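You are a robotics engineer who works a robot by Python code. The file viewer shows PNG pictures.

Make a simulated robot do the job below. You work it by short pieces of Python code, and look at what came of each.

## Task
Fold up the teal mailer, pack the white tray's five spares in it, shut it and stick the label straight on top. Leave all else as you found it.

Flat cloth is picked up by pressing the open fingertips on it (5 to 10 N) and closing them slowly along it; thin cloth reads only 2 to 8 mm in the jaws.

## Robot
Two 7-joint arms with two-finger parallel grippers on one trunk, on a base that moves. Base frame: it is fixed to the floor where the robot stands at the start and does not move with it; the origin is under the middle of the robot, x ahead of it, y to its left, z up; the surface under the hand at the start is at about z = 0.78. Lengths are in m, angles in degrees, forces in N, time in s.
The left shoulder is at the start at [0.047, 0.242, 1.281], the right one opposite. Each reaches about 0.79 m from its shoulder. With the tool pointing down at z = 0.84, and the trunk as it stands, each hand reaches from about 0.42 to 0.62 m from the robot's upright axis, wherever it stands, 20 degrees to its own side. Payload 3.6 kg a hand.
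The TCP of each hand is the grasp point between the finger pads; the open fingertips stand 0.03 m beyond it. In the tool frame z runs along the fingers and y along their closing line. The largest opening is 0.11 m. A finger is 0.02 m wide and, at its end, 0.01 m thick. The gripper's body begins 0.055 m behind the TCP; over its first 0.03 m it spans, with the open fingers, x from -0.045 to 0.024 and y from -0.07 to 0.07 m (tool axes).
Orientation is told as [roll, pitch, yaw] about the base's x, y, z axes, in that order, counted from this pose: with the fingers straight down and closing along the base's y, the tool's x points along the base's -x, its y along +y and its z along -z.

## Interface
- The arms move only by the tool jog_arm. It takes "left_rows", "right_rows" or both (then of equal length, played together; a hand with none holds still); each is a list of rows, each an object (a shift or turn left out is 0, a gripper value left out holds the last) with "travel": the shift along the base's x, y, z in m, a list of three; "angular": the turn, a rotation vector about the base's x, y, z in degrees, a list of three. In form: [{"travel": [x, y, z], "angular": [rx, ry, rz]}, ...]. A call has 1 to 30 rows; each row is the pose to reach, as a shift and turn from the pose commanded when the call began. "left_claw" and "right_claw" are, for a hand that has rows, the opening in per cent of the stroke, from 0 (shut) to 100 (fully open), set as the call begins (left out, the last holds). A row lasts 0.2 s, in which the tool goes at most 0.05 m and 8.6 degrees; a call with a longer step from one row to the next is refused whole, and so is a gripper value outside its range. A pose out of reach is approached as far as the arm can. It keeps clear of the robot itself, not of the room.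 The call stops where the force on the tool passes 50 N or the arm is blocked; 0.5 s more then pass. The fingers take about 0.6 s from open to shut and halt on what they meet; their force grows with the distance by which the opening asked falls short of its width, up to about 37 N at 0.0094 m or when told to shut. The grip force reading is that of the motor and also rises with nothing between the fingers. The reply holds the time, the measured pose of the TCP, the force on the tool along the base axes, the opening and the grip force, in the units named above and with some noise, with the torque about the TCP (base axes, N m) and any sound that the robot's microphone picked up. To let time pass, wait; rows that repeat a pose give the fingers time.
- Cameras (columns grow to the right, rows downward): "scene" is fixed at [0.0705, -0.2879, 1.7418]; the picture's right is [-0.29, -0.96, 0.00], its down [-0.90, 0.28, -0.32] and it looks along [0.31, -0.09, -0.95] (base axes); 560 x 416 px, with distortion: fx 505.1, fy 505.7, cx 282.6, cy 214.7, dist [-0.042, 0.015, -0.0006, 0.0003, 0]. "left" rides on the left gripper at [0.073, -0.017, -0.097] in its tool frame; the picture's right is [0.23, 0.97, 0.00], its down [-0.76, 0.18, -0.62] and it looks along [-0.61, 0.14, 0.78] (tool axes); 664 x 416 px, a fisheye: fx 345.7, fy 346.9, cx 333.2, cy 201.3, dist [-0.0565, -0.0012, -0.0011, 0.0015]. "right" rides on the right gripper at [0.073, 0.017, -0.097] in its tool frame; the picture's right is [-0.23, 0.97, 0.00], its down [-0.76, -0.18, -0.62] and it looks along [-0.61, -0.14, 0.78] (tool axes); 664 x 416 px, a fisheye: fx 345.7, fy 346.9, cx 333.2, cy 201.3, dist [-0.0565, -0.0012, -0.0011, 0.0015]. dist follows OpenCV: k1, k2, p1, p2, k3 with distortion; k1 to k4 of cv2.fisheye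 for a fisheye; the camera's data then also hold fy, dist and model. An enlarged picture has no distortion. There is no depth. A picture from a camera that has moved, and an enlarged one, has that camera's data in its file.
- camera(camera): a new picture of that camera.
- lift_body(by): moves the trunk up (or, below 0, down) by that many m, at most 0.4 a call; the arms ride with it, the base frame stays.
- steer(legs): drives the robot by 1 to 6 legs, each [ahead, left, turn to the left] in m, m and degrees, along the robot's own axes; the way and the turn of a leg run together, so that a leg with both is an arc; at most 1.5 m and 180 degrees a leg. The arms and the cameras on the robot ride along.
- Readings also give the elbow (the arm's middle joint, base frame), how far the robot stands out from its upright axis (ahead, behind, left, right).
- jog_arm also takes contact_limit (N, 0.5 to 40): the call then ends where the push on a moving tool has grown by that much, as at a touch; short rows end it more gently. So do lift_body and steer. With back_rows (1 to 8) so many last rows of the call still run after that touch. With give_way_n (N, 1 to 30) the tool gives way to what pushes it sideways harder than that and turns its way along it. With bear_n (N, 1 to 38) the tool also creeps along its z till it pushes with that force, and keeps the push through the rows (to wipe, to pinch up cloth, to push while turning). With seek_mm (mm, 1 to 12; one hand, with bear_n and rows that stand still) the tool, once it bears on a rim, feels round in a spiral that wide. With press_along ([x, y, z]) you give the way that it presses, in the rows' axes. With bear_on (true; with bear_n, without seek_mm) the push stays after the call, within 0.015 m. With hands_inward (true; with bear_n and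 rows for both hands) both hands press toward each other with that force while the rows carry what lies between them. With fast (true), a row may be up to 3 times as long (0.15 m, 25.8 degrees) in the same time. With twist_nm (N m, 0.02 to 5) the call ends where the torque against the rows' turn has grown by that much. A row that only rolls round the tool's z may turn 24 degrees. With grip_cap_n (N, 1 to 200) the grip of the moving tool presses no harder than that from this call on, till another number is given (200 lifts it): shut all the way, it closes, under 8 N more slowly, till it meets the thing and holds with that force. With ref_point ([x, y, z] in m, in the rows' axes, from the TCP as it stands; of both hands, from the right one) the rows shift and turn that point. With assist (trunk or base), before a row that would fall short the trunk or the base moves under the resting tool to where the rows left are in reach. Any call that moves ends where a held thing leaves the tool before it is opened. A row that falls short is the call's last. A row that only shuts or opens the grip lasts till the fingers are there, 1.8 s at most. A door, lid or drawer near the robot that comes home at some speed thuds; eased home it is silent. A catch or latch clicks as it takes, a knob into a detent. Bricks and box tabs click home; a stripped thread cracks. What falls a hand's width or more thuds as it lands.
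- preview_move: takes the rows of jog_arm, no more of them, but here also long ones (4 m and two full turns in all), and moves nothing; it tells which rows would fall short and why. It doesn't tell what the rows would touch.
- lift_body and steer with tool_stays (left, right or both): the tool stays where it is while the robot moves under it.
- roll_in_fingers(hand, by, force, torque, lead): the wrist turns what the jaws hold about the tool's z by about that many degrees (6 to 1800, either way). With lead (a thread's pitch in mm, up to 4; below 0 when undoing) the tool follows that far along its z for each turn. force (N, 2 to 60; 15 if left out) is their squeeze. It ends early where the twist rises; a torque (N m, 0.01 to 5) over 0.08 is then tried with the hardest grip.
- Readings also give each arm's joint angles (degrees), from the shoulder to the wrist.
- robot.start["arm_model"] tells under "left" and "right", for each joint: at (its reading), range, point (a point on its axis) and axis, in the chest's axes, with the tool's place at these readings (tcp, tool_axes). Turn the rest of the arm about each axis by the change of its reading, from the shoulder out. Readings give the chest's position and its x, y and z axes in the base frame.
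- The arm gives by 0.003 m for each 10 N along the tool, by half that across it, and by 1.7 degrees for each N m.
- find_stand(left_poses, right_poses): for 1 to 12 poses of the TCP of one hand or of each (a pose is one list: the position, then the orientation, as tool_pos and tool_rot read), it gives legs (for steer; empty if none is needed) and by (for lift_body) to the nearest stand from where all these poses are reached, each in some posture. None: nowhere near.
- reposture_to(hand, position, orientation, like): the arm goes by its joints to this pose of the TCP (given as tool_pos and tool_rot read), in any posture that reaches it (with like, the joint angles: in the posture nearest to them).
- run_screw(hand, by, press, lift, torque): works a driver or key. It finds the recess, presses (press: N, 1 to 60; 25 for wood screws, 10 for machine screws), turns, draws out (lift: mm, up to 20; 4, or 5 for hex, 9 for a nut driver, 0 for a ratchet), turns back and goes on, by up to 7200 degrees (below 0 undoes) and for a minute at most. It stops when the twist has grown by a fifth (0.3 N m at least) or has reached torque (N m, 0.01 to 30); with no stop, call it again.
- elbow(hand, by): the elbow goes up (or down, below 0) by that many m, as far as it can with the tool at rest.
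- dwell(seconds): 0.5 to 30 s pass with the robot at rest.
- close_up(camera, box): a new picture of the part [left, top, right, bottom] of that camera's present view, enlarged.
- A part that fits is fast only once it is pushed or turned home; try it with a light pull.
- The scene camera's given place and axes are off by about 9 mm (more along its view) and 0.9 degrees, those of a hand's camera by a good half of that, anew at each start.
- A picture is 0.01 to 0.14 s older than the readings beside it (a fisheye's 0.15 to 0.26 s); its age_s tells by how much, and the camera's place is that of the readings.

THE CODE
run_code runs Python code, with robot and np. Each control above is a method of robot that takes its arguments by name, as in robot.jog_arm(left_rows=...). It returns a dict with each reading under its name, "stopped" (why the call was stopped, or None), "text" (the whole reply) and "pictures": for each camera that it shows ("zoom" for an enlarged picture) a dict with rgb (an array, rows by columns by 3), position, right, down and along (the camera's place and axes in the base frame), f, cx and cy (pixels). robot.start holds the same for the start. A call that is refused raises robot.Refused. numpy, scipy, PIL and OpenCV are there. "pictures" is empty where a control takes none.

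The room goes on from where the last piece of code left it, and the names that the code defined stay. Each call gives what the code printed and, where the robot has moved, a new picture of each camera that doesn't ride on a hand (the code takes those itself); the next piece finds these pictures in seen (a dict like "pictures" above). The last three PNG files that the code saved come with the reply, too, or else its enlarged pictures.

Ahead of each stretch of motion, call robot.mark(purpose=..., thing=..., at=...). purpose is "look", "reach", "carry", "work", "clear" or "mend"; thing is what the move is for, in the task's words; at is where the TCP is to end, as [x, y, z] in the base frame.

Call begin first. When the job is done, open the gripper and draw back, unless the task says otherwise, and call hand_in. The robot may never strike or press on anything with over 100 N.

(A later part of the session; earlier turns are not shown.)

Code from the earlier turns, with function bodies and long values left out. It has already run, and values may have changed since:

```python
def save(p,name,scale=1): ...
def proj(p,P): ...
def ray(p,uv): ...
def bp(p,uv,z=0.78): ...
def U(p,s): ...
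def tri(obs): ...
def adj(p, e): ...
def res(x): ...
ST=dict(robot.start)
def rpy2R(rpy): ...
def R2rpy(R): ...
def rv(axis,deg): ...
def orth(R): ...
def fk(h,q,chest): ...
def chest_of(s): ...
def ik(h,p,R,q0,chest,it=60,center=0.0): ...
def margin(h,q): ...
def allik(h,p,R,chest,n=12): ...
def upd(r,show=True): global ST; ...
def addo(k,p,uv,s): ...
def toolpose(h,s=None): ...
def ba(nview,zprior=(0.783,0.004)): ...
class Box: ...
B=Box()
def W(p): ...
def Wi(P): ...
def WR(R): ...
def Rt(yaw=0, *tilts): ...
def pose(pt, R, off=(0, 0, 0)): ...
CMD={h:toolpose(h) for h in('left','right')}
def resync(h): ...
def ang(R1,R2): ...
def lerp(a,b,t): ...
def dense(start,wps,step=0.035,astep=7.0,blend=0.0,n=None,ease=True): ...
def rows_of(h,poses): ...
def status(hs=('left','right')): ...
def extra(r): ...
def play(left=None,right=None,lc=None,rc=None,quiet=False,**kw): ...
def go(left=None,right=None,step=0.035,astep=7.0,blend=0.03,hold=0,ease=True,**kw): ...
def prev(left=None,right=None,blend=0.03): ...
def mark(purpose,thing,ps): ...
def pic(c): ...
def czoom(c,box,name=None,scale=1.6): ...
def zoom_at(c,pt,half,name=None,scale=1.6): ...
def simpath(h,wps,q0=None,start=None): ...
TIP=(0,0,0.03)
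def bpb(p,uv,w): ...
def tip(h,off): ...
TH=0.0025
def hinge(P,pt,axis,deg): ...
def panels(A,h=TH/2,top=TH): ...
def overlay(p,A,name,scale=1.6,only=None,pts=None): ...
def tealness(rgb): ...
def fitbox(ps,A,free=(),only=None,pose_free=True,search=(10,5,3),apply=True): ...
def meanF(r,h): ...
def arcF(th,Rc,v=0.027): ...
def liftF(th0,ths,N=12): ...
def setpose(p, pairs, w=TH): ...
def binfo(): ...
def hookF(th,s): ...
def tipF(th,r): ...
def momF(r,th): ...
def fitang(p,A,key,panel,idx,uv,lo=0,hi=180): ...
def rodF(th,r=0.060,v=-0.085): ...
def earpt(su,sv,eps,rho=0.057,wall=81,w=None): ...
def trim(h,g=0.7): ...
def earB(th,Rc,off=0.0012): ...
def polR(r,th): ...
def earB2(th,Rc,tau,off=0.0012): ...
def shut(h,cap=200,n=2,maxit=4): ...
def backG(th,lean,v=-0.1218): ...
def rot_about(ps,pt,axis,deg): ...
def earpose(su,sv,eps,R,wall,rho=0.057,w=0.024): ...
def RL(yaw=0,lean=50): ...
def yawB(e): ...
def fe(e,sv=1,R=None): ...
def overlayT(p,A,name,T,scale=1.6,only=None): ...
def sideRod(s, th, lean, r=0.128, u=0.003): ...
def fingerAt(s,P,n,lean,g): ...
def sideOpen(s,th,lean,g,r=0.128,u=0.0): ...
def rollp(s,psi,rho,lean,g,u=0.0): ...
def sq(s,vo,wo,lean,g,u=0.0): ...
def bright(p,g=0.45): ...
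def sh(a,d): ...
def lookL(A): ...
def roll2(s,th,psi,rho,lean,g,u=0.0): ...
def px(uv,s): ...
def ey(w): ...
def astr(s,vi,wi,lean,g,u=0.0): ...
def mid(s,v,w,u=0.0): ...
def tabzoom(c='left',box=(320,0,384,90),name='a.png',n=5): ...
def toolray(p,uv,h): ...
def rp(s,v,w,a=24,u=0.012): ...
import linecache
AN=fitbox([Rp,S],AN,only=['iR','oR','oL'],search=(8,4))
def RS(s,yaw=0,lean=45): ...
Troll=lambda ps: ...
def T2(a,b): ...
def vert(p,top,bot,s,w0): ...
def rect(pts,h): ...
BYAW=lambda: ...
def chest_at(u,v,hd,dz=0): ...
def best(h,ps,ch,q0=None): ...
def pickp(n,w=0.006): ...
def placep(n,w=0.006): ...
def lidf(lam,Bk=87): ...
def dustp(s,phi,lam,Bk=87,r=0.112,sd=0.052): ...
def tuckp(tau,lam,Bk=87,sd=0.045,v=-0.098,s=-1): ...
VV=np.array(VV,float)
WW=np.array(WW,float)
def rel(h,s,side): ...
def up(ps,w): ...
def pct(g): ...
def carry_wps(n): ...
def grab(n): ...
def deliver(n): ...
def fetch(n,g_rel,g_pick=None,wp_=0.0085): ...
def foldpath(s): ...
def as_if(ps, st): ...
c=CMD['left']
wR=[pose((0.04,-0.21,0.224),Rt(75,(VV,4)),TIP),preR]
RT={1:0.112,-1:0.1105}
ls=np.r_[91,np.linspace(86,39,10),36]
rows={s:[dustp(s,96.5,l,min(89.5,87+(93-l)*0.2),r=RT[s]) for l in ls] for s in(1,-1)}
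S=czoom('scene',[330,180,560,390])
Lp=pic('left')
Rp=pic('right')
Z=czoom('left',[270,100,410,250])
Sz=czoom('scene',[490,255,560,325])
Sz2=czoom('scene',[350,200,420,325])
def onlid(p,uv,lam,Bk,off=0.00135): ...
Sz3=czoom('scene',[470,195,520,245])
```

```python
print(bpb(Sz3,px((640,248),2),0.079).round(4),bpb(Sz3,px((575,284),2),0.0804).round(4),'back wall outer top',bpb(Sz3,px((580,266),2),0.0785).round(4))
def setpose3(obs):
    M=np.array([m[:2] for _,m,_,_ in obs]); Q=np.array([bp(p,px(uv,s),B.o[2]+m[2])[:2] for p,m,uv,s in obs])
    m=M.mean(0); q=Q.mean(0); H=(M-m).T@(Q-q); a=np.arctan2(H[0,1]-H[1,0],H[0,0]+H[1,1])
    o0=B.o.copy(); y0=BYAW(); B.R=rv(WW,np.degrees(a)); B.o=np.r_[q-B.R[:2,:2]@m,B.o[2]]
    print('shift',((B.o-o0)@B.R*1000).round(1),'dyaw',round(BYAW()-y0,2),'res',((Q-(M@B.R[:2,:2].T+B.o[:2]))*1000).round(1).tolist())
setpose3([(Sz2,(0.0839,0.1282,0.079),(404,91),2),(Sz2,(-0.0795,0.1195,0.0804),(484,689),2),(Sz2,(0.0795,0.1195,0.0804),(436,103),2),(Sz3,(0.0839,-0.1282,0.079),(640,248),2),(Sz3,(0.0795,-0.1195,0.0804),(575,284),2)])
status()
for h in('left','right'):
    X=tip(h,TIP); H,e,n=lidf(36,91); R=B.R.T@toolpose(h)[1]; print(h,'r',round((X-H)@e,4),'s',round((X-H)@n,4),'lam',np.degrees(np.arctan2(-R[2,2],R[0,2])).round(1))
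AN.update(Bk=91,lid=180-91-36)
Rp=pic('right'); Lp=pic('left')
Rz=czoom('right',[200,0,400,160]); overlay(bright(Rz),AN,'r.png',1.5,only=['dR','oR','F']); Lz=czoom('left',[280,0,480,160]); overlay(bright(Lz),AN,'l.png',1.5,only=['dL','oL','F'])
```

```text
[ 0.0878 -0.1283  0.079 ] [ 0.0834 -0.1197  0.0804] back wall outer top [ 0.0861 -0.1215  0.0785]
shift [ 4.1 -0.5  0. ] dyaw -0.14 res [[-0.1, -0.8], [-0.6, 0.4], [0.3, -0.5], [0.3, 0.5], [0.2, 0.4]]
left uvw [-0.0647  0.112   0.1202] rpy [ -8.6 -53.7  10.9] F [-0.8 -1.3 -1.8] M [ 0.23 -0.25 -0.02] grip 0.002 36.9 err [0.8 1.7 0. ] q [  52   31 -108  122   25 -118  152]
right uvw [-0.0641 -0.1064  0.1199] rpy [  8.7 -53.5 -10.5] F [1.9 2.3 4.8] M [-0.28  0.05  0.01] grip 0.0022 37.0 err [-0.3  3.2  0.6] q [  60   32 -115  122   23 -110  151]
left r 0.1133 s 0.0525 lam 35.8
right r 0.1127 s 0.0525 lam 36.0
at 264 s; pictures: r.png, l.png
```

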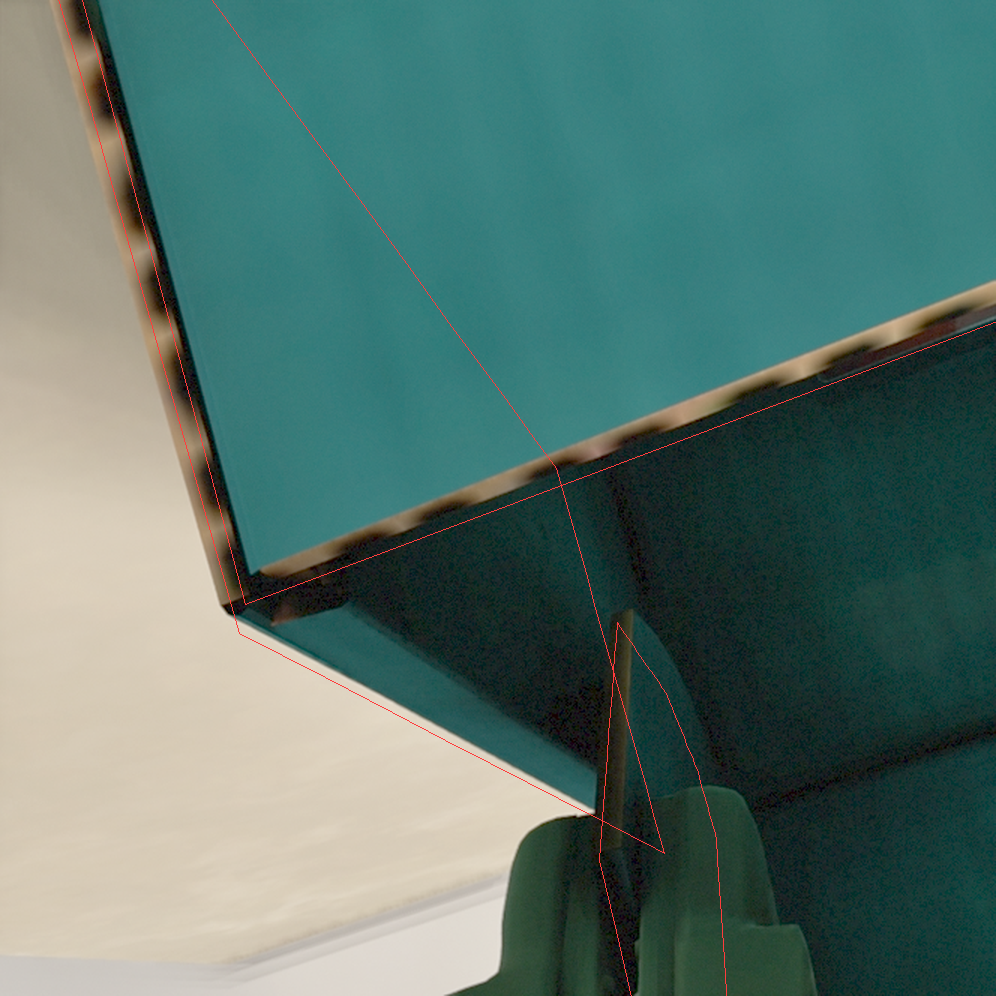

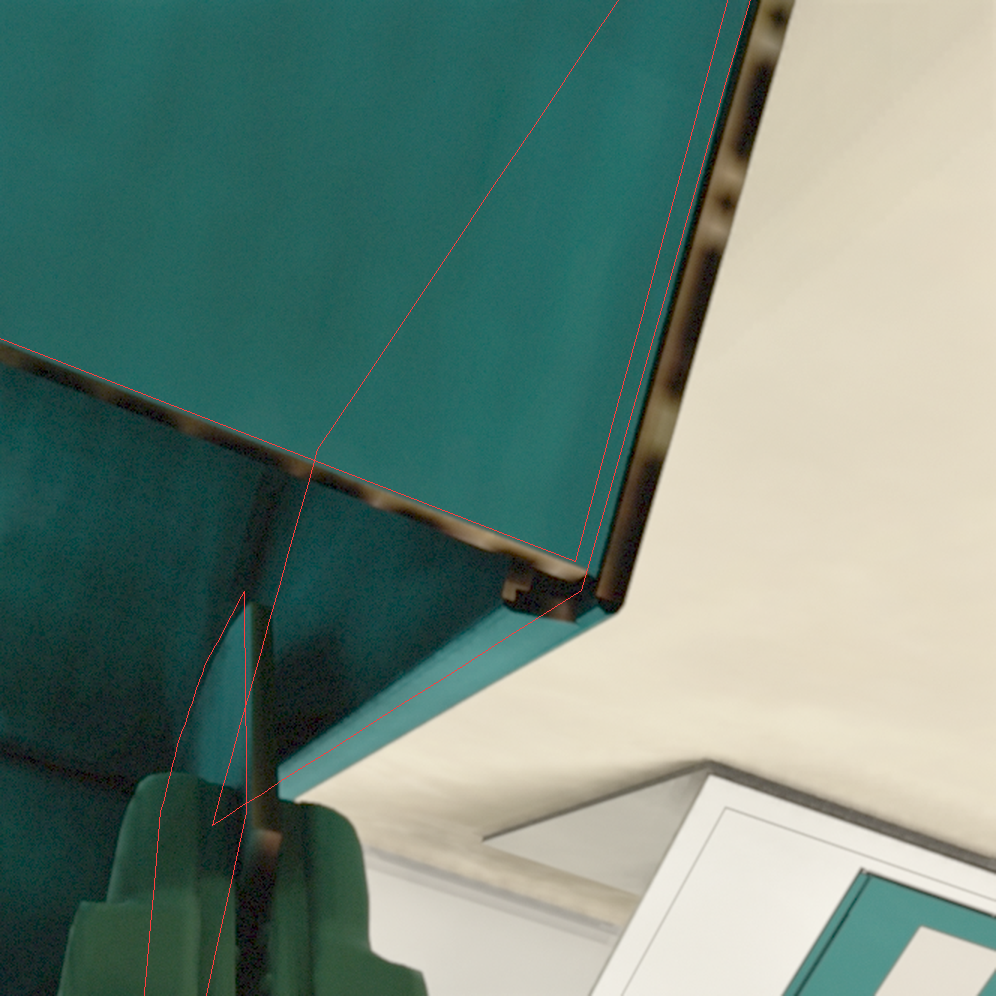

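```python
B.o=B.o+B.R@np.array([0,0.0012,0])
from matplotlib.path import Path as MP
def boxpts(x,y,z,st=0.004):
    g=[np.linspace(a,b,max(2,int(abs(b-a)/st)+1)) for a,b in(x,y,z)]
    P=np.stack(np.meshgrid(*g,indexing='ij'),-1); m=np.zeros(P.shape[:3],bool); m[[0,-1]]=1; m[:,[0,-1]]=1; m[:,:,[0,-1]]=1
    return P[m]
def grip_parts(h,g):
    s=-1 if h=='left' else 1; D={}
    for k,n in((1,'f+'),(-1,'f-')):
        D[n]=np.r_[boxpts((-.01,.01),(k*g/2,k*(g/2+.0098)),(0,.03),.003),boxpts((-.01,.01),(k*g/2,k*(g/2+.014)),(-.055,0))]
    D['body']=boxpts((-.022,.022),(-.057,.057),(-.11,-.055),.006); D['block']=boxpts((-.045,-.022),(-.015,.015),(-.103,-.068))
    D['cam']=boxpts((.058,.102),(s*.017-.017,s*.017+.021),(-.125,-.087),.006); D['wrist']=boxpts((-.045,.045),(-.045,.045),(-.25,-.11),.01)
    return D
def pdist(P,Q):
    n=np.cross(Q[1]-Q[0],Q[2]-Q[0]); n/=np.linalg.norm(n); a=(Q[1]-Q[0])/np.linalg.norm(Q[1]-Q[0]); b=np.cross(n,a)
    X=(P-Q[0])@np.stack([a,b,n],1); q=(Q-Q[0])@np.stack([a,b],1)
    ins=np.zeros(len(X),bool); dm=np.full(len(X),9.0)
    for i in range(len(q)):
        p0,p1=q[i],q[(i+1)%len(q)]; d=p1-p0; t=np.clip((X[:,:2]-p0)@d/(d@d),0,1); dm=np.minimum(dm,np.linalg.norm(X[:,:2]-p0-t[:,None]*d,axis=1))
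        ins^=((p0[1]>X[:,1])!=(p1[1]>X[:,1]))&(X[:,0]<p0[0]+(X[:,1]-p0[1])*d[0]/(d[1]+1e-12))
    return np.hypot(np.where(ins,0,dm),X[:,2])-0.00135
def clearance(h,rows,g,A,skip=(),show=True):
    out=[]; G_=grip_parts(h,g)
    for i,(p,R) in enumerate(rows):
        a=A[i] if isinstance(A,list) else A
        PN={k:v for k,v in panels(a,top=TH/2).items() if not k.startswith(('slot','e','base'))}; best=(9,)
        for n,P in G_.items():
            X=(P@R.T+p-B.o)@B.R
            if X[:,2].min()<best[0]: best=(X[:,2].min(),n,'table')
            for k,Q in PN.items():
                if (n[0],k) in skip: continue
                d=pdist(X,Q).min()
                if d<best[0]: best=(d,n,k)
        out.append(best)
    if show: print(h,[(round(b[0]*1000,1),b[1],b[2]) for b in out])
    return out
AN.update(dL=96,dR=92,F=88.5)
c=CMD['right']; H,e,n=lidf(36,91)
preT=tuckp(0,36,91,sd=0.05,v=-0.135)
mid_=lerp(sh(c,e*0.045),preT,0.55); X=Wi(mid_[0]+mid_[1]@np.array(TIP)); mid_=sh(mid_,(0,-0.162-X[1],0))
wR=[sh(c,e*0.042),sh(c,e*0.05+np.array([0,-0.04,0])),mid_,preT]
rowsR=[c,c]+dense(c,wR,0.025,8,0.012); print(len(rowsR))
clearance('right',rowsR,0.024,AN); simpath('right',wR+[tuckp(t,36,91,0.05,-0.096) for t in(0,50,102)]+[tuckp(102,22,91,0.05,-0.096)])
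prev(right=wR+[tuckp(t,36,91,0.05,-0.096) for t in(0,50,102)]+[tuckp(102,22,91,0.05,-0.096)],blend=0)
```

```text
Traceback (most recent call last):
  File "code133", line 2, in <module>
    from matplotlib.path import Path as MP
ModuleNotFoundError: No module named 'matplotlib'
at 264 s; pictures: none, as the robot has not moved
```

```python
src=''.join(linecache.getlines('code133')).split('\n',2)[2]
exec(src)
```

```text
22
right [(np.float64(4.9), 'block', 'tuck'), (np.float64(4.9), 'block', 'tuck'), (np.float64(4.9), 'block', 'tuck'), (np.float64(11.7), 'f-', 'dR'), (np.float64(14.8), 'f+', 'dR'), (np.float64(22.3), 'f+', 'dR'), (np.float64(26.3), 'f+', 'dR'), (np.float64(29.1), 'f+', 'dR'), (np.float64(32.0), 'f+', 'dR'), (np.float64(33.7), 'f+', 'tuck'), (np.float64(33.7), 'f+', 'tuck'), (np.float64(34.3), 'f+', 'tuck'), (np.float64(34.9), 'f+', 'tuck'), (np.float64(35.1), 'f+', 'tuck'), (np.float64(34.8), 'f+', 'tuck'), (np.float64(33.9), 'f+', 'tuck'), (np.float64(32.0), 'f+', 'tuck'), (np.float64(29.6), 'f+', 'tuck'), (np.float64(27.6), 'f+', 'tuck'), (np.float64(26.1), 'f+', 'tuck'), (np.float64(25.0), 'f+', 'tuck'), (np.float64(24.5), 'f+', 'tuck')]
right end q [  58.   39. -119.   70. -136.  -78.   57.] worst err 0.0000 min margin 2 elbow [-0.2  -0.41  0.33]
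preview: every row is in reach
at 264 s; pictures: scene
```

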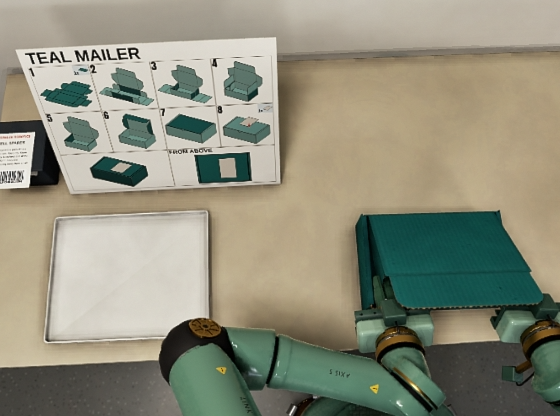

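```python
mark('reach','teal mailer tuck flap',preT)
r=play(right=rowsR,rc=pct(0.024)); trim('right'); status(['left'])
Rp=pic('right'); overlay(bright(Rp),AN,'r.png',2,only=['dR','oR','F','tuck','lid'])
S=czoom('scene',[330,180,560,390]); overlay(bright(S,0.7),AN,'s.png',2,only=['lid','tuck','d','F','Bk','o'])
```

```text
>> right joints allow a turn about the tool's z of: [0.0, -360.0] | stops so far: 3, the hardest at 84 N
right uvw [-0.0885 -0.1653  0.2024] rpy [ -90.1  -36.3 -179.9] F [0.  0.  0.4] M [-0.02  0.03 -0.01] grip 0.0239 0.1 err [ 0.2 -0.3 -0.2] q [  81   54 -132   96 -136  -71  172]
left uvw [-0.0643  0.1109  0.1202] rpy [ -8.6 -53.4  10.9] F [-0.4 -0.   1.8] M [ 0.11 -0.1  -0.01] grip 0.002 36.7 err [1.2 1.8 0. ] q [  52   31 -108  122   25 -118  152]
at 270 s; pictures: scene, r.png, s.png
```

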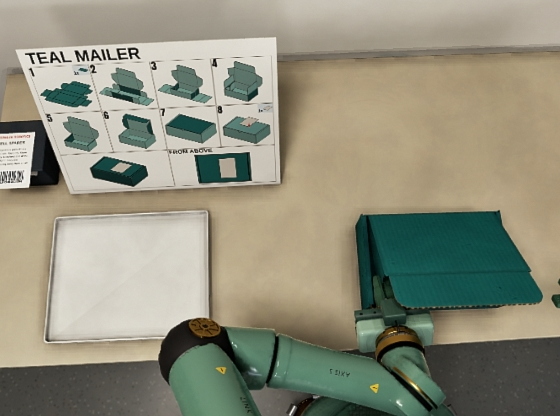

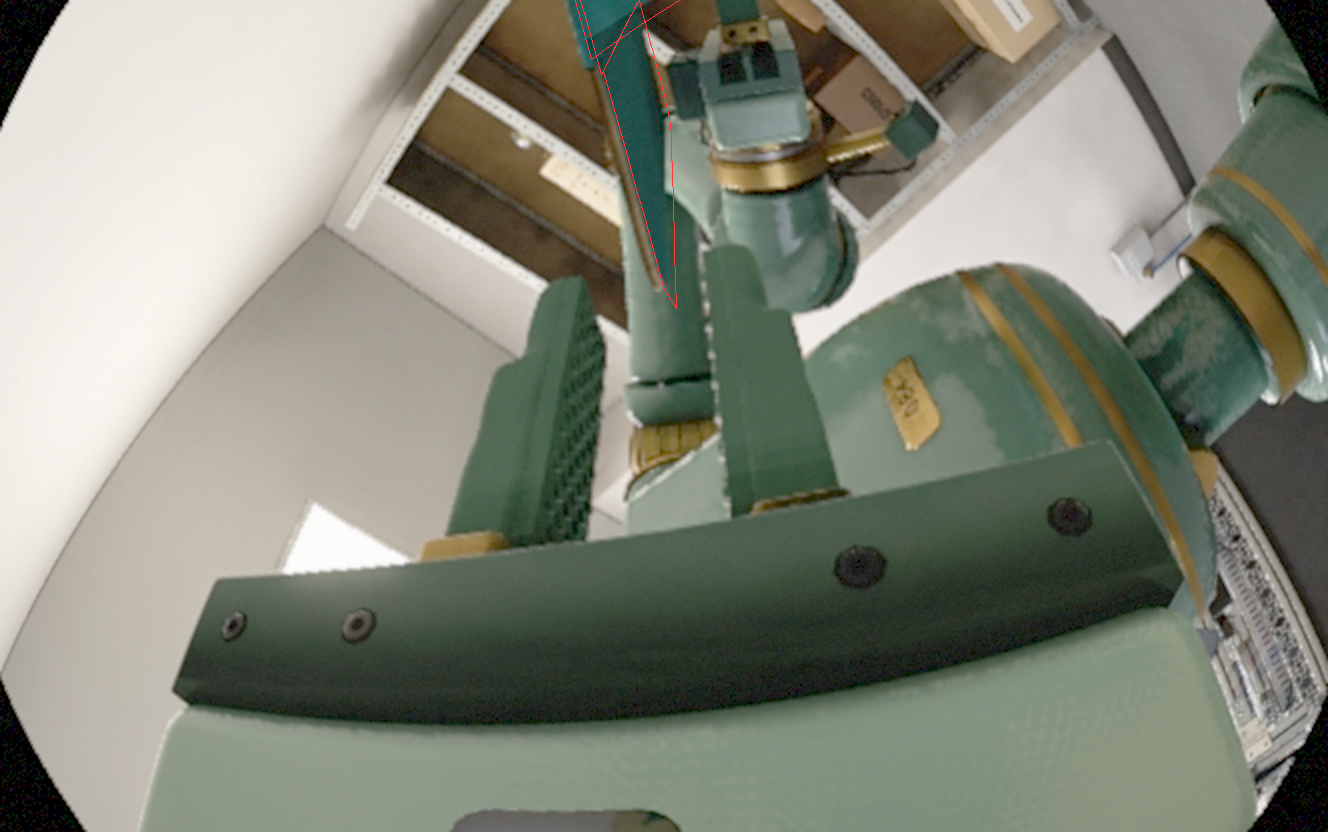

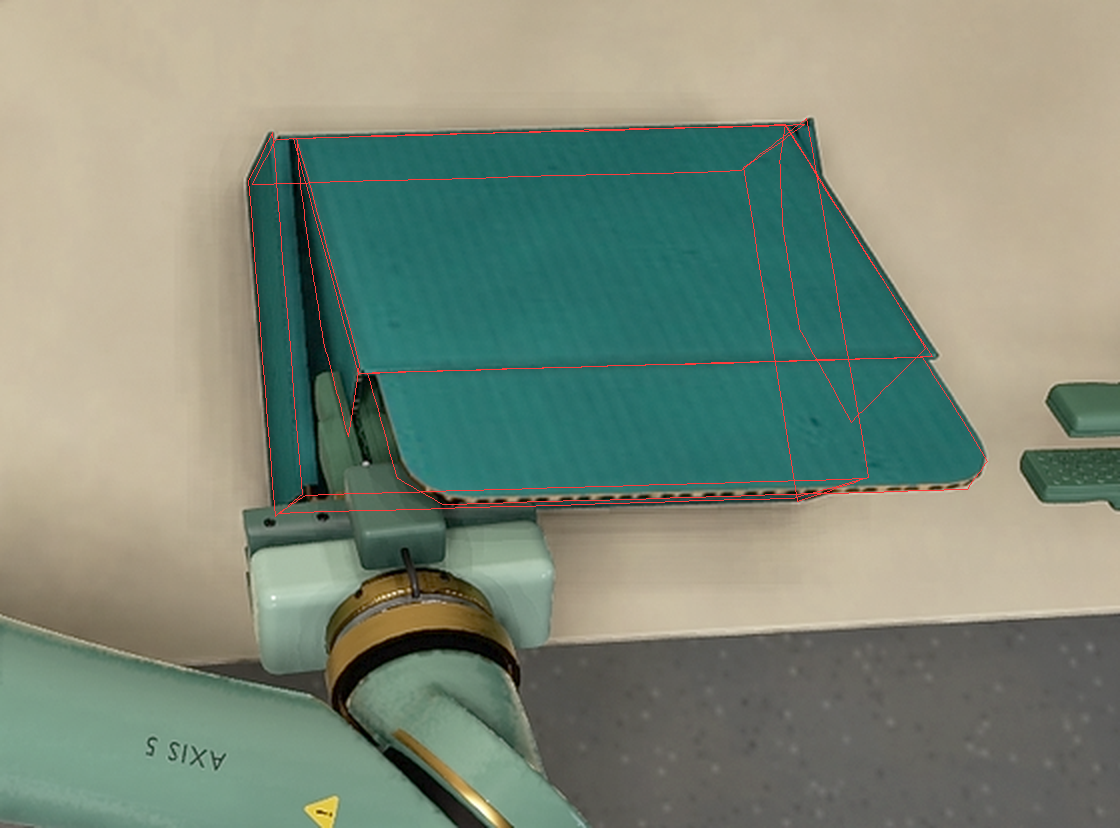

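```python
gT=tuckp(0,36,91,0.05,-0.095)
mark('reach','teal mailer tuck flap',gT)
r=go(right=[gT],step=0.018,quiet=True)
r=play(right=[gT]*2,rc=0,grip_cap_n=200)
for i in range(3):
    if ST['right_grasp_force']>28: break
    r=play(right=[gT])
status(['left'])
c=CMD['left']; H,e,n=lidf(36,91)
hov=pose((-0.035,0.05,0.2),Rt(-25,(VV,-15)),TIP)
wL=[sh(c,e*0.04),sh(c,e*0.045+np.array([0,0.075,0])),pose((-0.06,0.18,0.195),Rt(-15,(VV,-32)),TIP),hov]
rowsL=[c,c]+dense(c,wL,0.03,8,0.015); print(len(rowsL))
k0=8; ts=np.r_[3,np.linspace(10,90,11),95]
rowsR=[gT]*k0+[tuckp(t,36-2*min(1,t/20),91,0.05,-0.095) for t in ts]
As=[dict(AN)]*k0+[{**AN,'tuck':t,'lid':180-91-(36-2*min(1,t/20))} for t in ts]
rowsL+= [rowsL[-1]]*(len(rowsR)-len(rowsL))
clearance('left',rowsL,0.024,As); clearance('right',rowsR[k0:]+[tuckp(t,l,91,0.05,-0.095) for t,l in((102,30),(102,24),(102,22))],0.0027,As[k0:]+[{**AN,'tuck':t,'lid':89-l} for t,l in((102,30),(102,24),(102,22))],skip=(('f','tuck'),))
print(robot.preview_move(left_rows=rows_of('left',rowsL),right_rows=rows_of('right',rowsR))['text'][:400])
Rp=pic('right'); save(bright(Rp),'r.png',1.5)
```

```text
>> right joints allow a turn about the tool's z of: [10.0, -350.0] | stops so far: 3, the hardest at 84 N
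  >> right joints allow a turn about the tool's z of: [10.0, -350.0] | stops so far: 3, the hardest at 84 N
right uvw [-0.0898 -0.1247  0.2035] rpy [ -90.2  -35.5 -179.8] F [ 0.2 -0.3  0.8] M [ 0.09 -0.07 -0.02] grip 0.0019 36.9 err [-1.1  0.3  0.9] q [  79   51 -130   99 -134  -64  166]
left uvw [-0.0643  0.1109  0.1201] rpy [ -8.6 -53.4  11. ] F [0.2 0.1 2.3] M [ 0.13 -0.15  0.  ] grip 0.002 37.1 err [ 1.2  1.8 -0.1] q [  52   31 -108  122   25 -118  152]
15
left [(np.float64(5.2), 'block', 'tuck'), (np.float64(5.2), 'block', 'tuck'), (np.float64(5.2), 'block', 'tuck'), (np.float64(11.8), 'f-', 'dL'), (np.float64(18.5), 'f-', 'dL'), (np.float64(31.8), 'body', 'tuck'), (np.float64(30.1), 'body', 'tuck'), (np.float64(32.1), 'body', 'tuck'), (np.float64(41.0), 'body', 'tuck'), (np.float64(41.8), 'f-', 'tuck'), (np.float64(21.3), 'f-', 'tuck'), (np.float64(18.6), 'f-', 'tuck'), (np.float64(22.3), 'f-', 'tuck'), (np.float64(24.6), 'f-', 'lid'), (np.float64(25.5), 'f-', 'lid'), (np.float64(25.5), 'f-', 'tuck'), (np.float64(25.5), 'f-', 'lid'), (np.float64(25.5), 'f-', 'tuck'), (np.float64(25.5), 'f-', 'tuck'), (np.float64(25.5), 'f-', 'lid'), (np.float64(25.5), 'f-', 'lid')]
right [(np.float64(38.7), 'f+', 'lid'), (np.float64(38.7), 'f+', 'lid'), (np.float64(38.7), 'f+', 'lid'), (np.float64(38.7), 'f+', 'lid'), (np.float64(38.7), 'f+', 'lid'), (np.float64(36.0), 'f+', 'dR'), (np.float64(32.0), 'f+', 'dR'), (np.float64(27.5), 'f+', 'dR'), (np.float64(22.7), 'f+', 'dR'), (np.float64(17.9), 'f+', 'dR'), (np.float64(12.7), 'f+', 'dR'), (np.float64(7.1), 'f+', 'dR'), (np.float64(3.5), 'f+', 'dR'), (np.float64(0.1), 'f+', 'dR'), (np.float64(0.1), 'f+', 'dR'), (np.float64(0.1), 'f+', 'iR')]
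every row is in reach
at 272 s; pictures: scene, r.png
```

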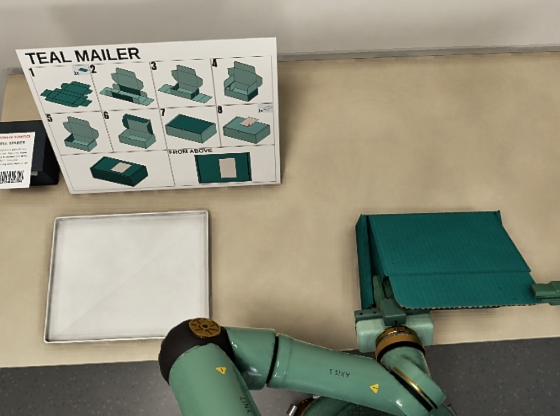

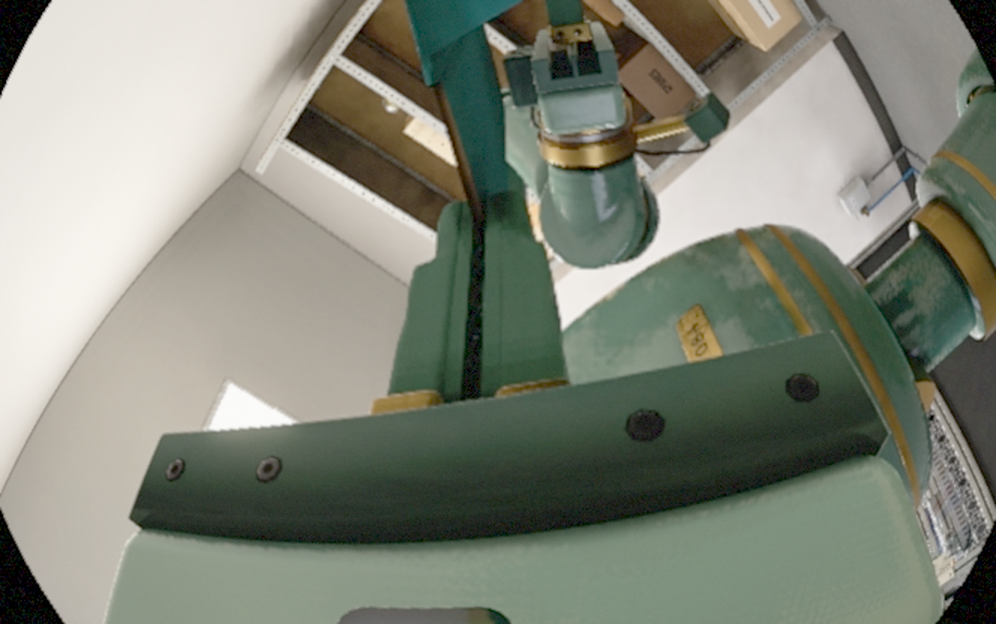

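```python
mark('work','teal mailer tuck flap',rowsR[-1])
r=play(left=rowsL,right=rowsR,lc=pct(0.024)); trim('left')
AN.update(tuck=95,lid=89-34,dL=92,dR=92)
Rp=pic('right'); overlay(bright(Rp),AN,'r.png',2,only=['dR','oR','F','tuck','lid'])
Lp=pic('left'); overlay(bright(Lp),AN,'l.png',2,only=['oR','oL','F','tuck','lid'])
S=czoom('scene',[330,180,560,390]); overlay(bright(S,0.7),AN,'s.png',2,only=['lid','tuck','d','F','Bk','o'])
```

```text
Traceback (most recent call last):
  File "code137", line 2, in <module>
    r=play(left=rowsL,right=rowsR,lc=pct(0.024)); trim('left')
  File "code14", line 63, in play
    r=upd(robot.jog_arm(**a),False); extra(r)
          ~~~~~~~~~~~~~^^^^^
Refused: row 11 steps farther than a row can; nothing moved
at 272 s; pictures: scene
```

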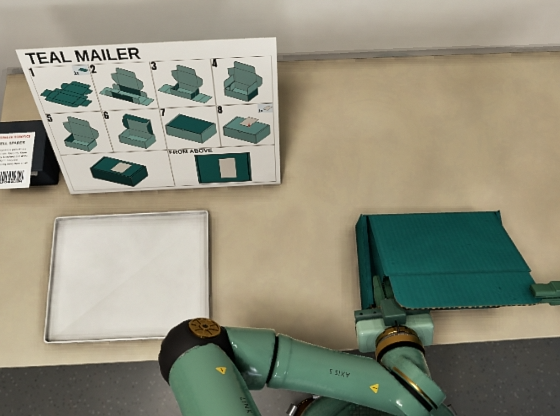

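```python
ts=np.r_[3,np.linspace(9.5,91,12),95]
rowsR=[gT]*k0+[tuckp(t,36-2*min(1,t/20),91,0.05,-0.095) for t in ts]
mark('work','teal mailer tuck flap',rowsR[-1])
r=play(left=rowsL,right=rowsR,lc=pct(0.024)); trim('left')
AN.update(tuck=95,lid=89-34,dL=92,dR=92)
Rp=pic('right'); overlay(bright(Rp),AN,'r.png',2,only=['dR','oR','F','tuck','lid'])
Lp=pic('left'); overlay(bright(Lp),AN,'l.png',2,only=['oR','oL','F','tuck','lid'])
S=czoom('scene',[330,180,560,390]); overlay(bright(S,0.7),AN,'s.png',2,only=['lid','tuck','d','F','Bk','o'])
```

```text
>> left joints allow a turn about the tool's z of: [280.0, -60.0] | right joints allow a turn about the tool's z of: [100.0, -260.0] | stops so far: 3, the hardest at 84 N
left uvw [-0.0416  0.0512  0.2317] rpy [  6.  -13.5 -25.4] F [0.1 0.7 0.4] M [-0.04  0.03  0.  ] grip 0.0241 0.1 err [1.2 1.2 2.7] q [  80   23  -92  118   96 -110  108]
right uvw [-0.0754 -0.1229  0.1262] rpy [-90.2  60.9 179.5] F [-0.2 -1.2 -0.6] M [-0.15  0.22  0.13] grip 0.0019 37.1 err [0.3 2.1 1.3] q [  58   45 -112   80 -145  -70   78]
at 277 s; pictures: scene, r.png, l.png, s.png
```

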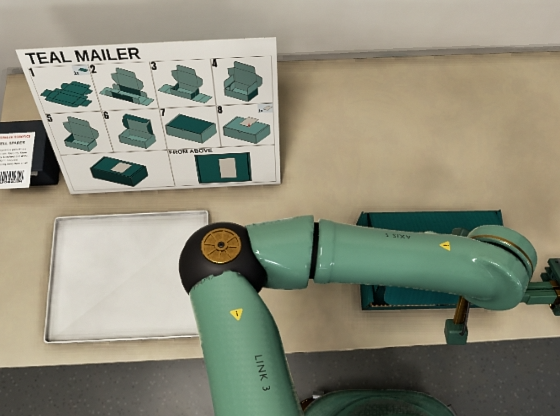

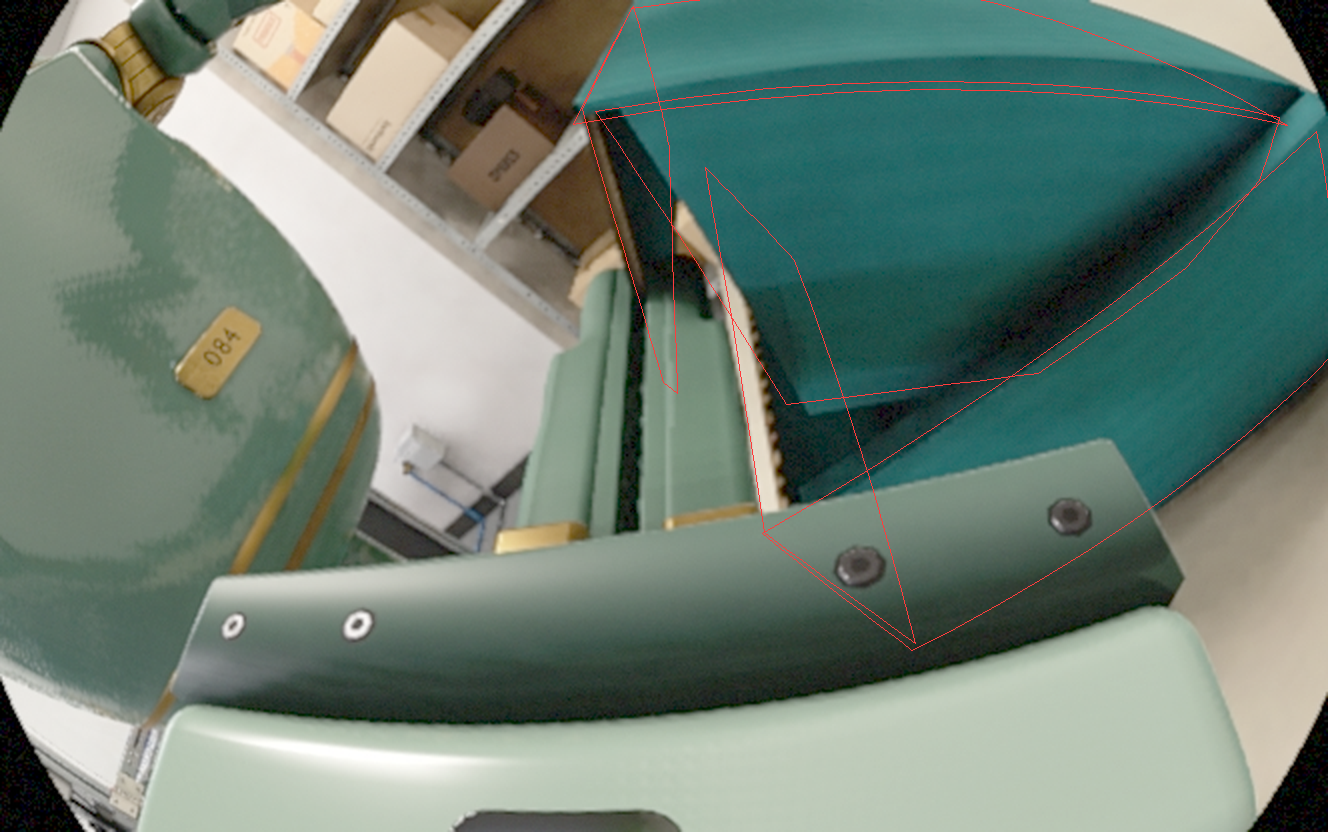

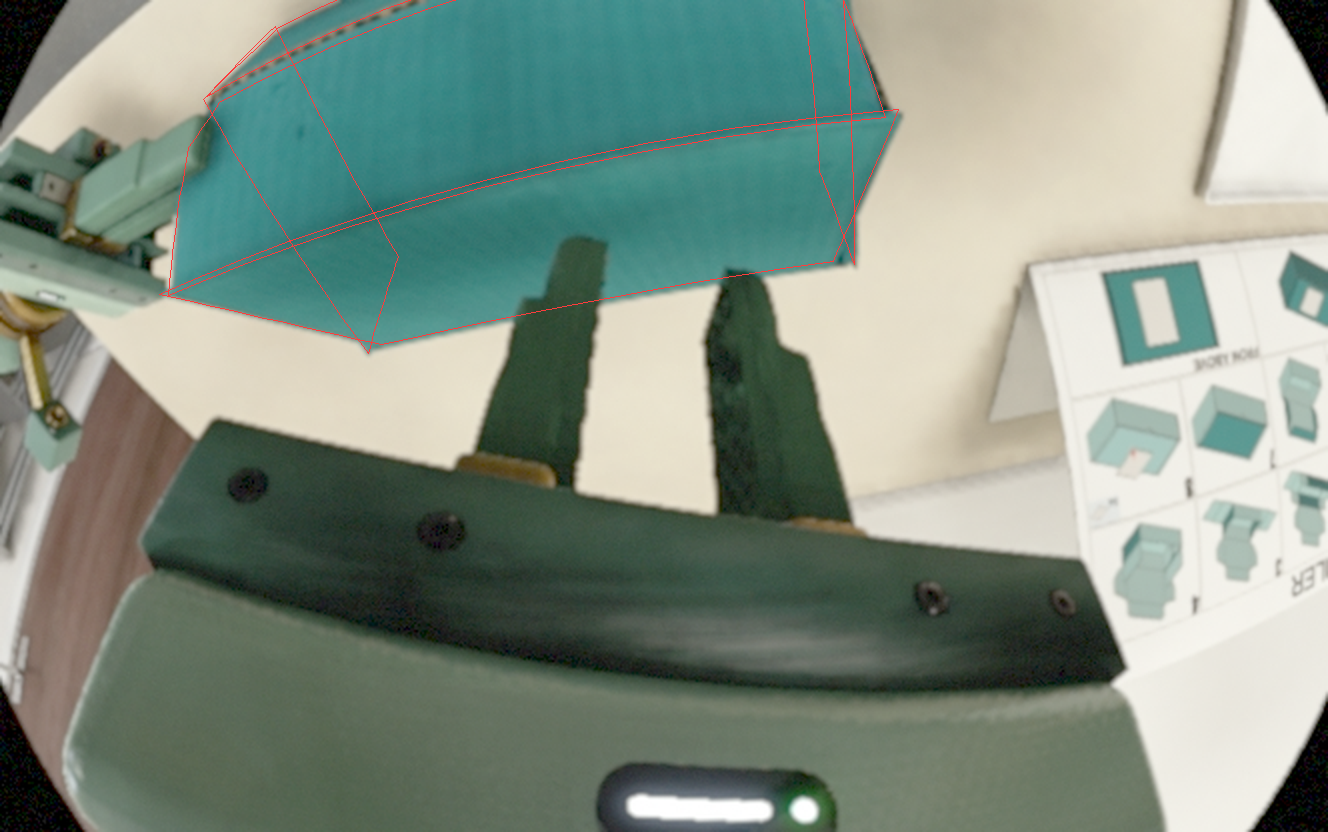

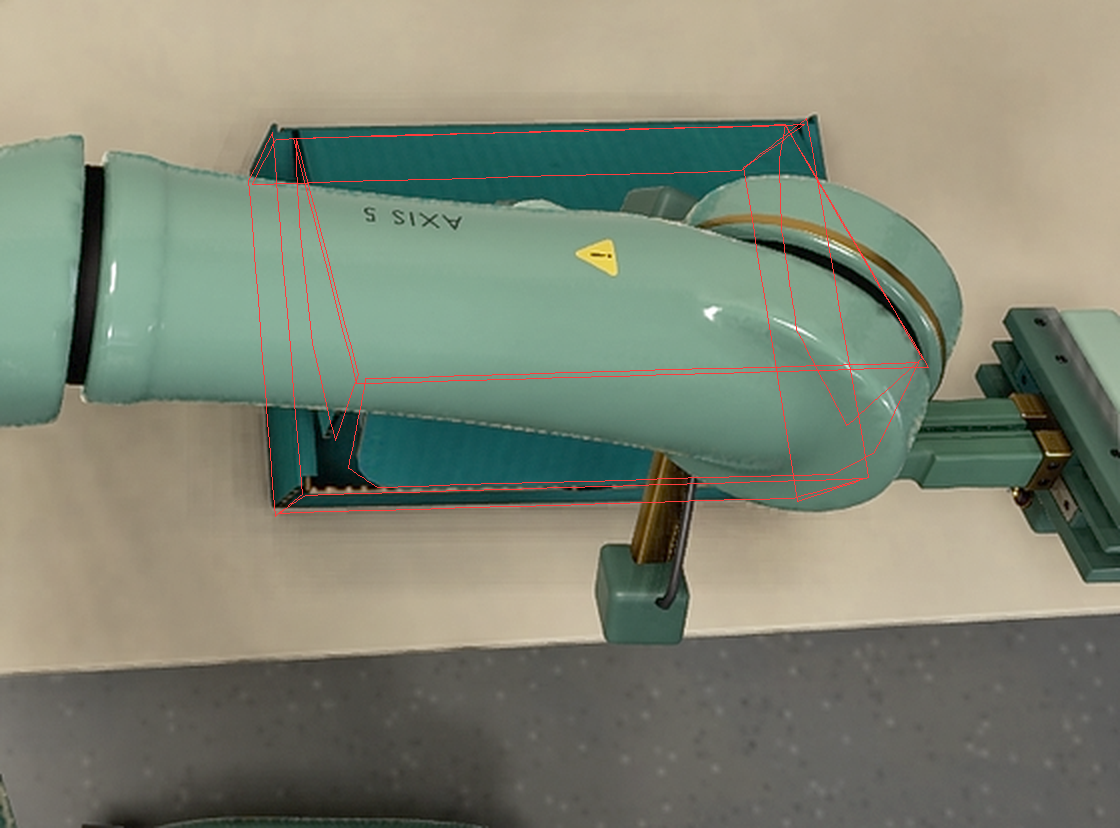

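```python
Sa=czoom('scene',[350,280,400,325]); save(bright(Sa,0.7),'b.png',2)
Sb=czoom('scene',[345,190,515,230]); save(bright(Sb,0.7),'c.png',2.4)
Rz=czoom('right',[270,30,430,280]); save(bright(Rz,0.6),'r.png',1.6)
```

```text
at 277 s; pictures: b.png, c.png, r.png
```

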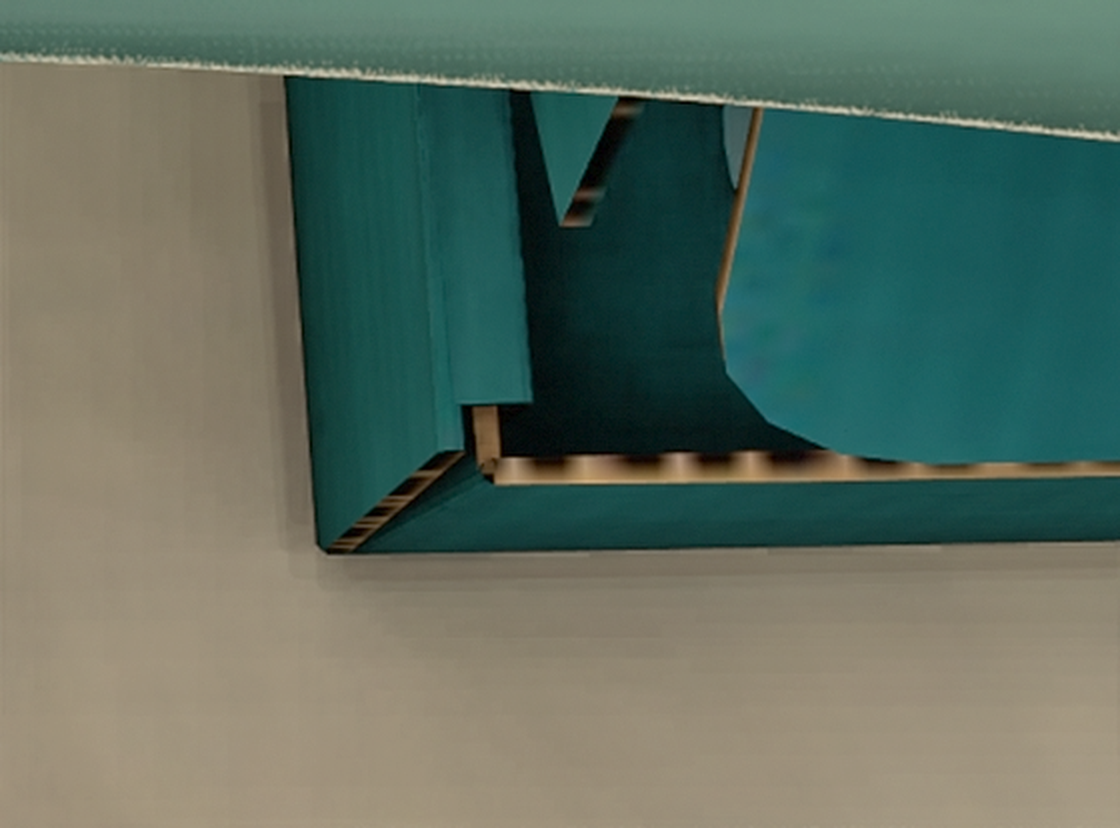

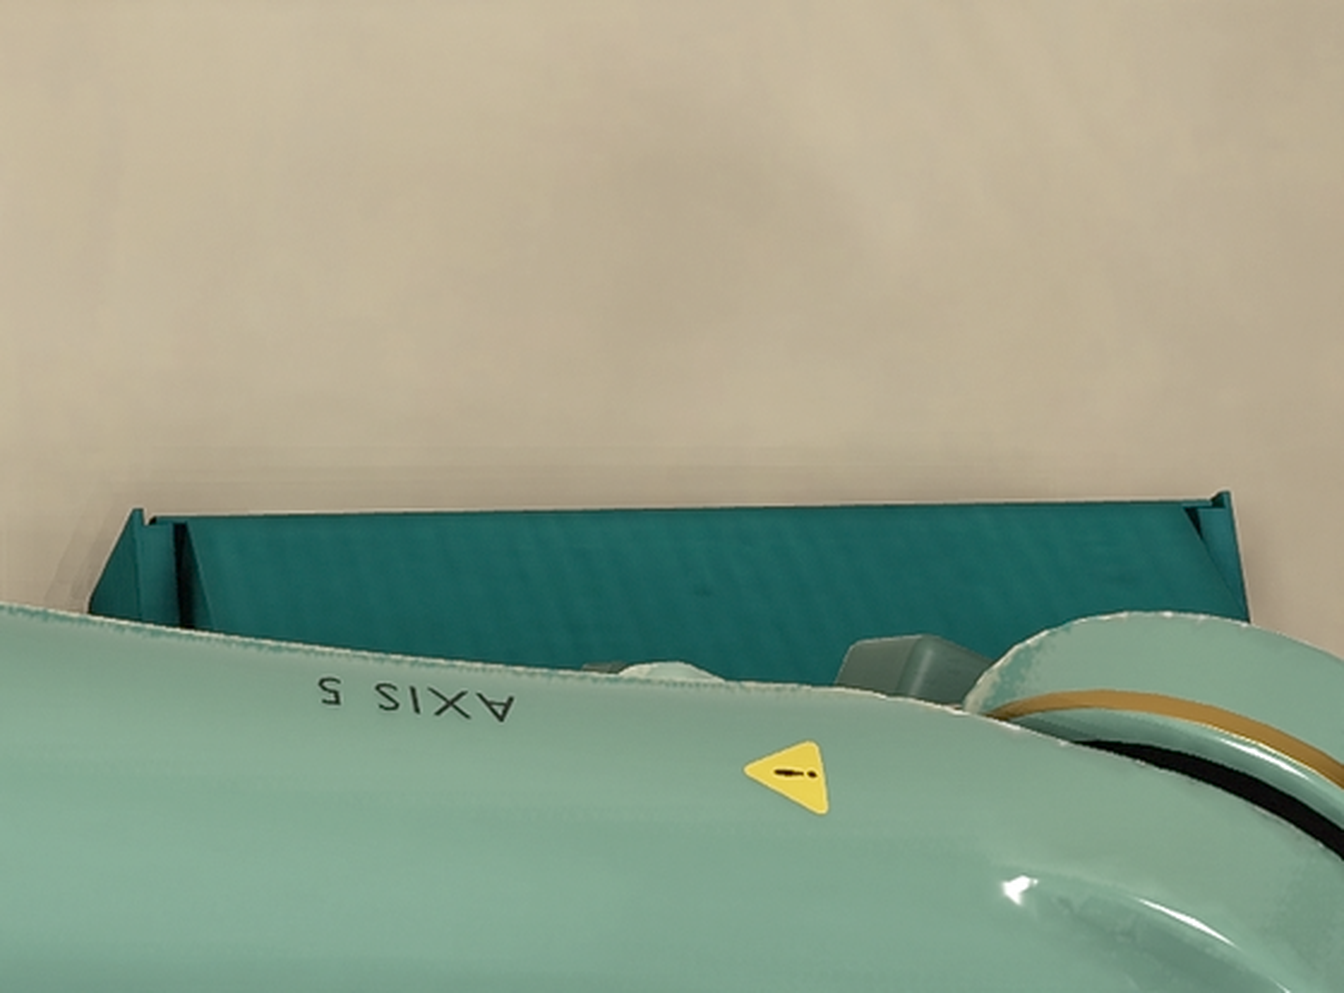

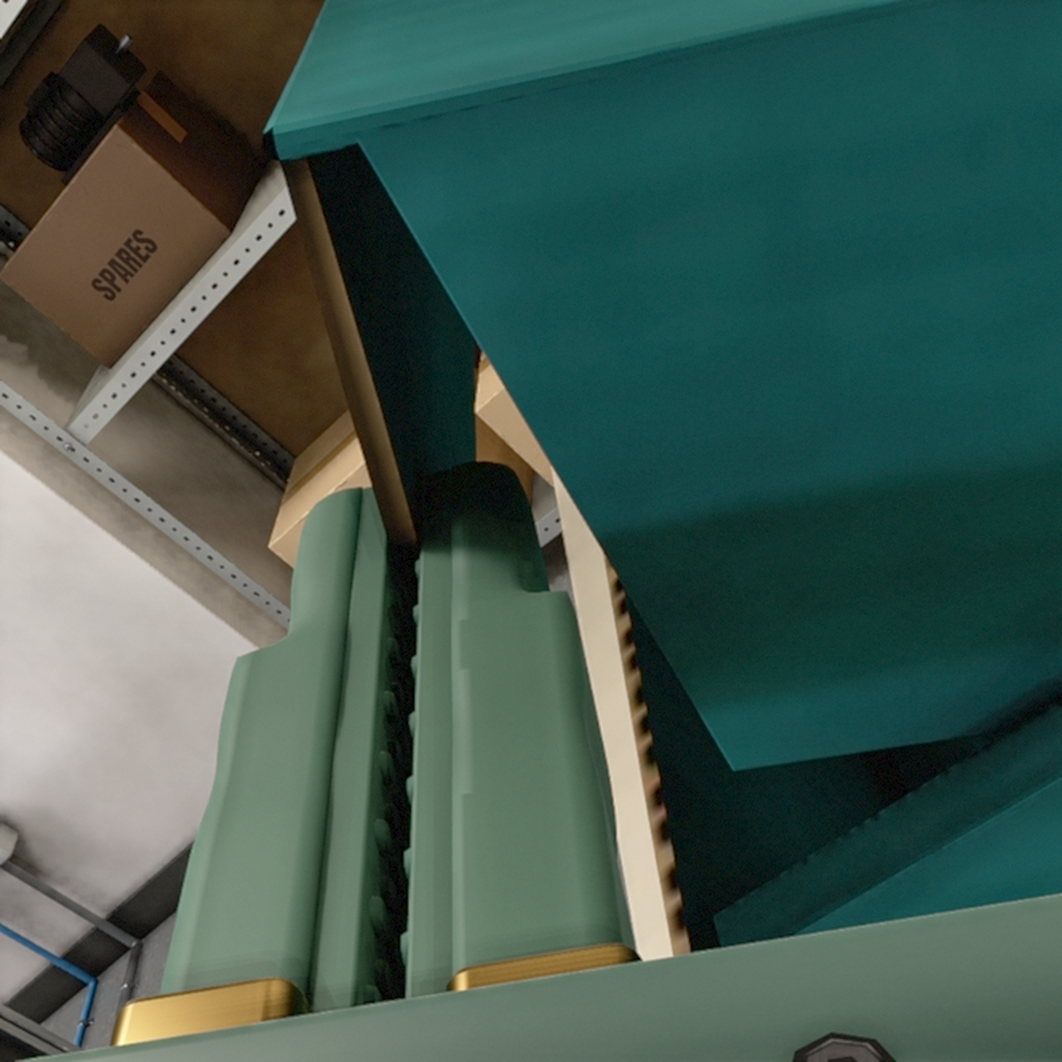

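```python
setpose3([(Sb,(0.0839,0.1282,0.079),(135,509),2.4),(Sb,(0.0839,-0.1282,0.079),(1228,492),2.4),(Sa,(-0.0795,0.1195,0.0804),(532,402),2),(Sa,(-0.0839,0.1255,0.079),(463,450),2)])
print('front wall inner top',bpb(Sa,px((600,454),2),0.0774).round(4),'back wall outer top',bpb(Sb,px((165,518),2.4),0.0785).round(4),bpb(Sb,px((1200,501),2.4),0.0785).round(4))
B.o=B.o+B.R@np.array([0,0.0012,0])
def onv(p,uv,s,v):
    o=Wi(p['position']); d=B.R.T@ray(p,px(uv,s)); return o+d*(v-o[1])/d[1]
P_,R_=toolpose('right'); tl=lambda X:(R_.T@(W(X)-P_)).round(4)
for n,uv,v in(('crease',(294,158),-0.111),('tuck at finger',(402,540),-0.111),('dust root',(358,144),-0.1172),('dust corner',(733,770),-0.119),('dust mid',(553,472),-0.118),('lid edge',(920,3),-0.1172),('lid edge front',(275,140),-0.1172),('spine front',(716,915),-0.1195)):
    X=onv(Rz,uv,1.6,v); print(n,X.round(4),'tool',tl(X))
print('tips',tip('right',TIP).round(4))
```

```text
shift [ 2.5 -1.7  0. ] dyaw -0.59 res [[0.2, -0.8], [0.2, 0.7], [-0.4, -0.2], [-0.0, 0.3]]
front wall inner top [-0.0844  0.1126  0.0774] back wall outer top [0.0822 0.1206 0.0785] [ 0.082  -0.1209  0.0785]
crease [-0.0518 -0.111   0.1663] tool [0.0471 0.0022 0.0121]
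tuck at finger [-0.0699 -0.111   0.1347] tool [0.0107 0.0018 0.0122]
dust root [-0.0458 -0.1172  0.1644] tool [0.0484 0.0084 0.0059]
dust corner [-0.0599 -0.119   0.0946] tool [-0.0195  0.03    0.0041]
dust mid [-0.0522 -0.118   0.1333] tool [0.018  0.0179 0.0051]
lid edge [-0.0089 -0.1172  0.1437] tool [0.0482 0.0507 0.0057]
lid edge front [-0.0504 -0.1172  0.1689] tool [0.0501 0.0022 0.0059]
spine front [-0.0736 -0.1195  0.0785] tool [-0.0402  0.0259  0.0036]
tips [-0.0768 -0.0932  0.1263]
at 277 s; pictures: none, as the robot has not moved
```

```python
P0=toolpose('right'); C0=tip('right',(0.0485,0,0.03)); Hh=np.array([0.0808,0,0.0785])
def tk2(dt,dl): return rot_about(rot_about(P0,C0,VV,-dt),Hh,VV,-dl)
CMD['right']=lerp(CMD['right'],P0,0.6)
mark('work','teal mailer tuck flap',tk2(8.5,11))
r=play(right=[tk2(3,1),tk2(6,3),tk2(8.5,5.5),tk2(8.5,7.3)])
print('tuck tip',tip('right',(0.0485-0.071,-0.00135,0.03)).round(4))
Sa=czoom('scene',[350,280,400,325]); save(bright(Sa,0.7),'b.png',2)
Lz=czoom('left',[60,0,220,90]); save(bright(Lz,0.7),'l.png',1.5)
Rz=czoom('right',[270,30,430,280]); save(bright(Rz,0.6),'r.png',1.5)
```

```text
>> right joints allow a turn about the tool's z of: [120.0, -240.0] | stops so far: 3, the hardest at 84 N
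right uvw [-0.0752 -0.1223  0.1042] rpy [ -90.4   76.5 -179.9] F [-0.4 -1.4 -0.6] M [ 0.02  0.25 -0.03] grip 0.0019 36.9 err [-0.7  0.8  0.5] q [  54   42 -108   73 -146  -73   64]
tuck tip [-0.0821 -0.0923  0.0827]
at 278 s; pictures: scene, b.png, l.png, r.png
```

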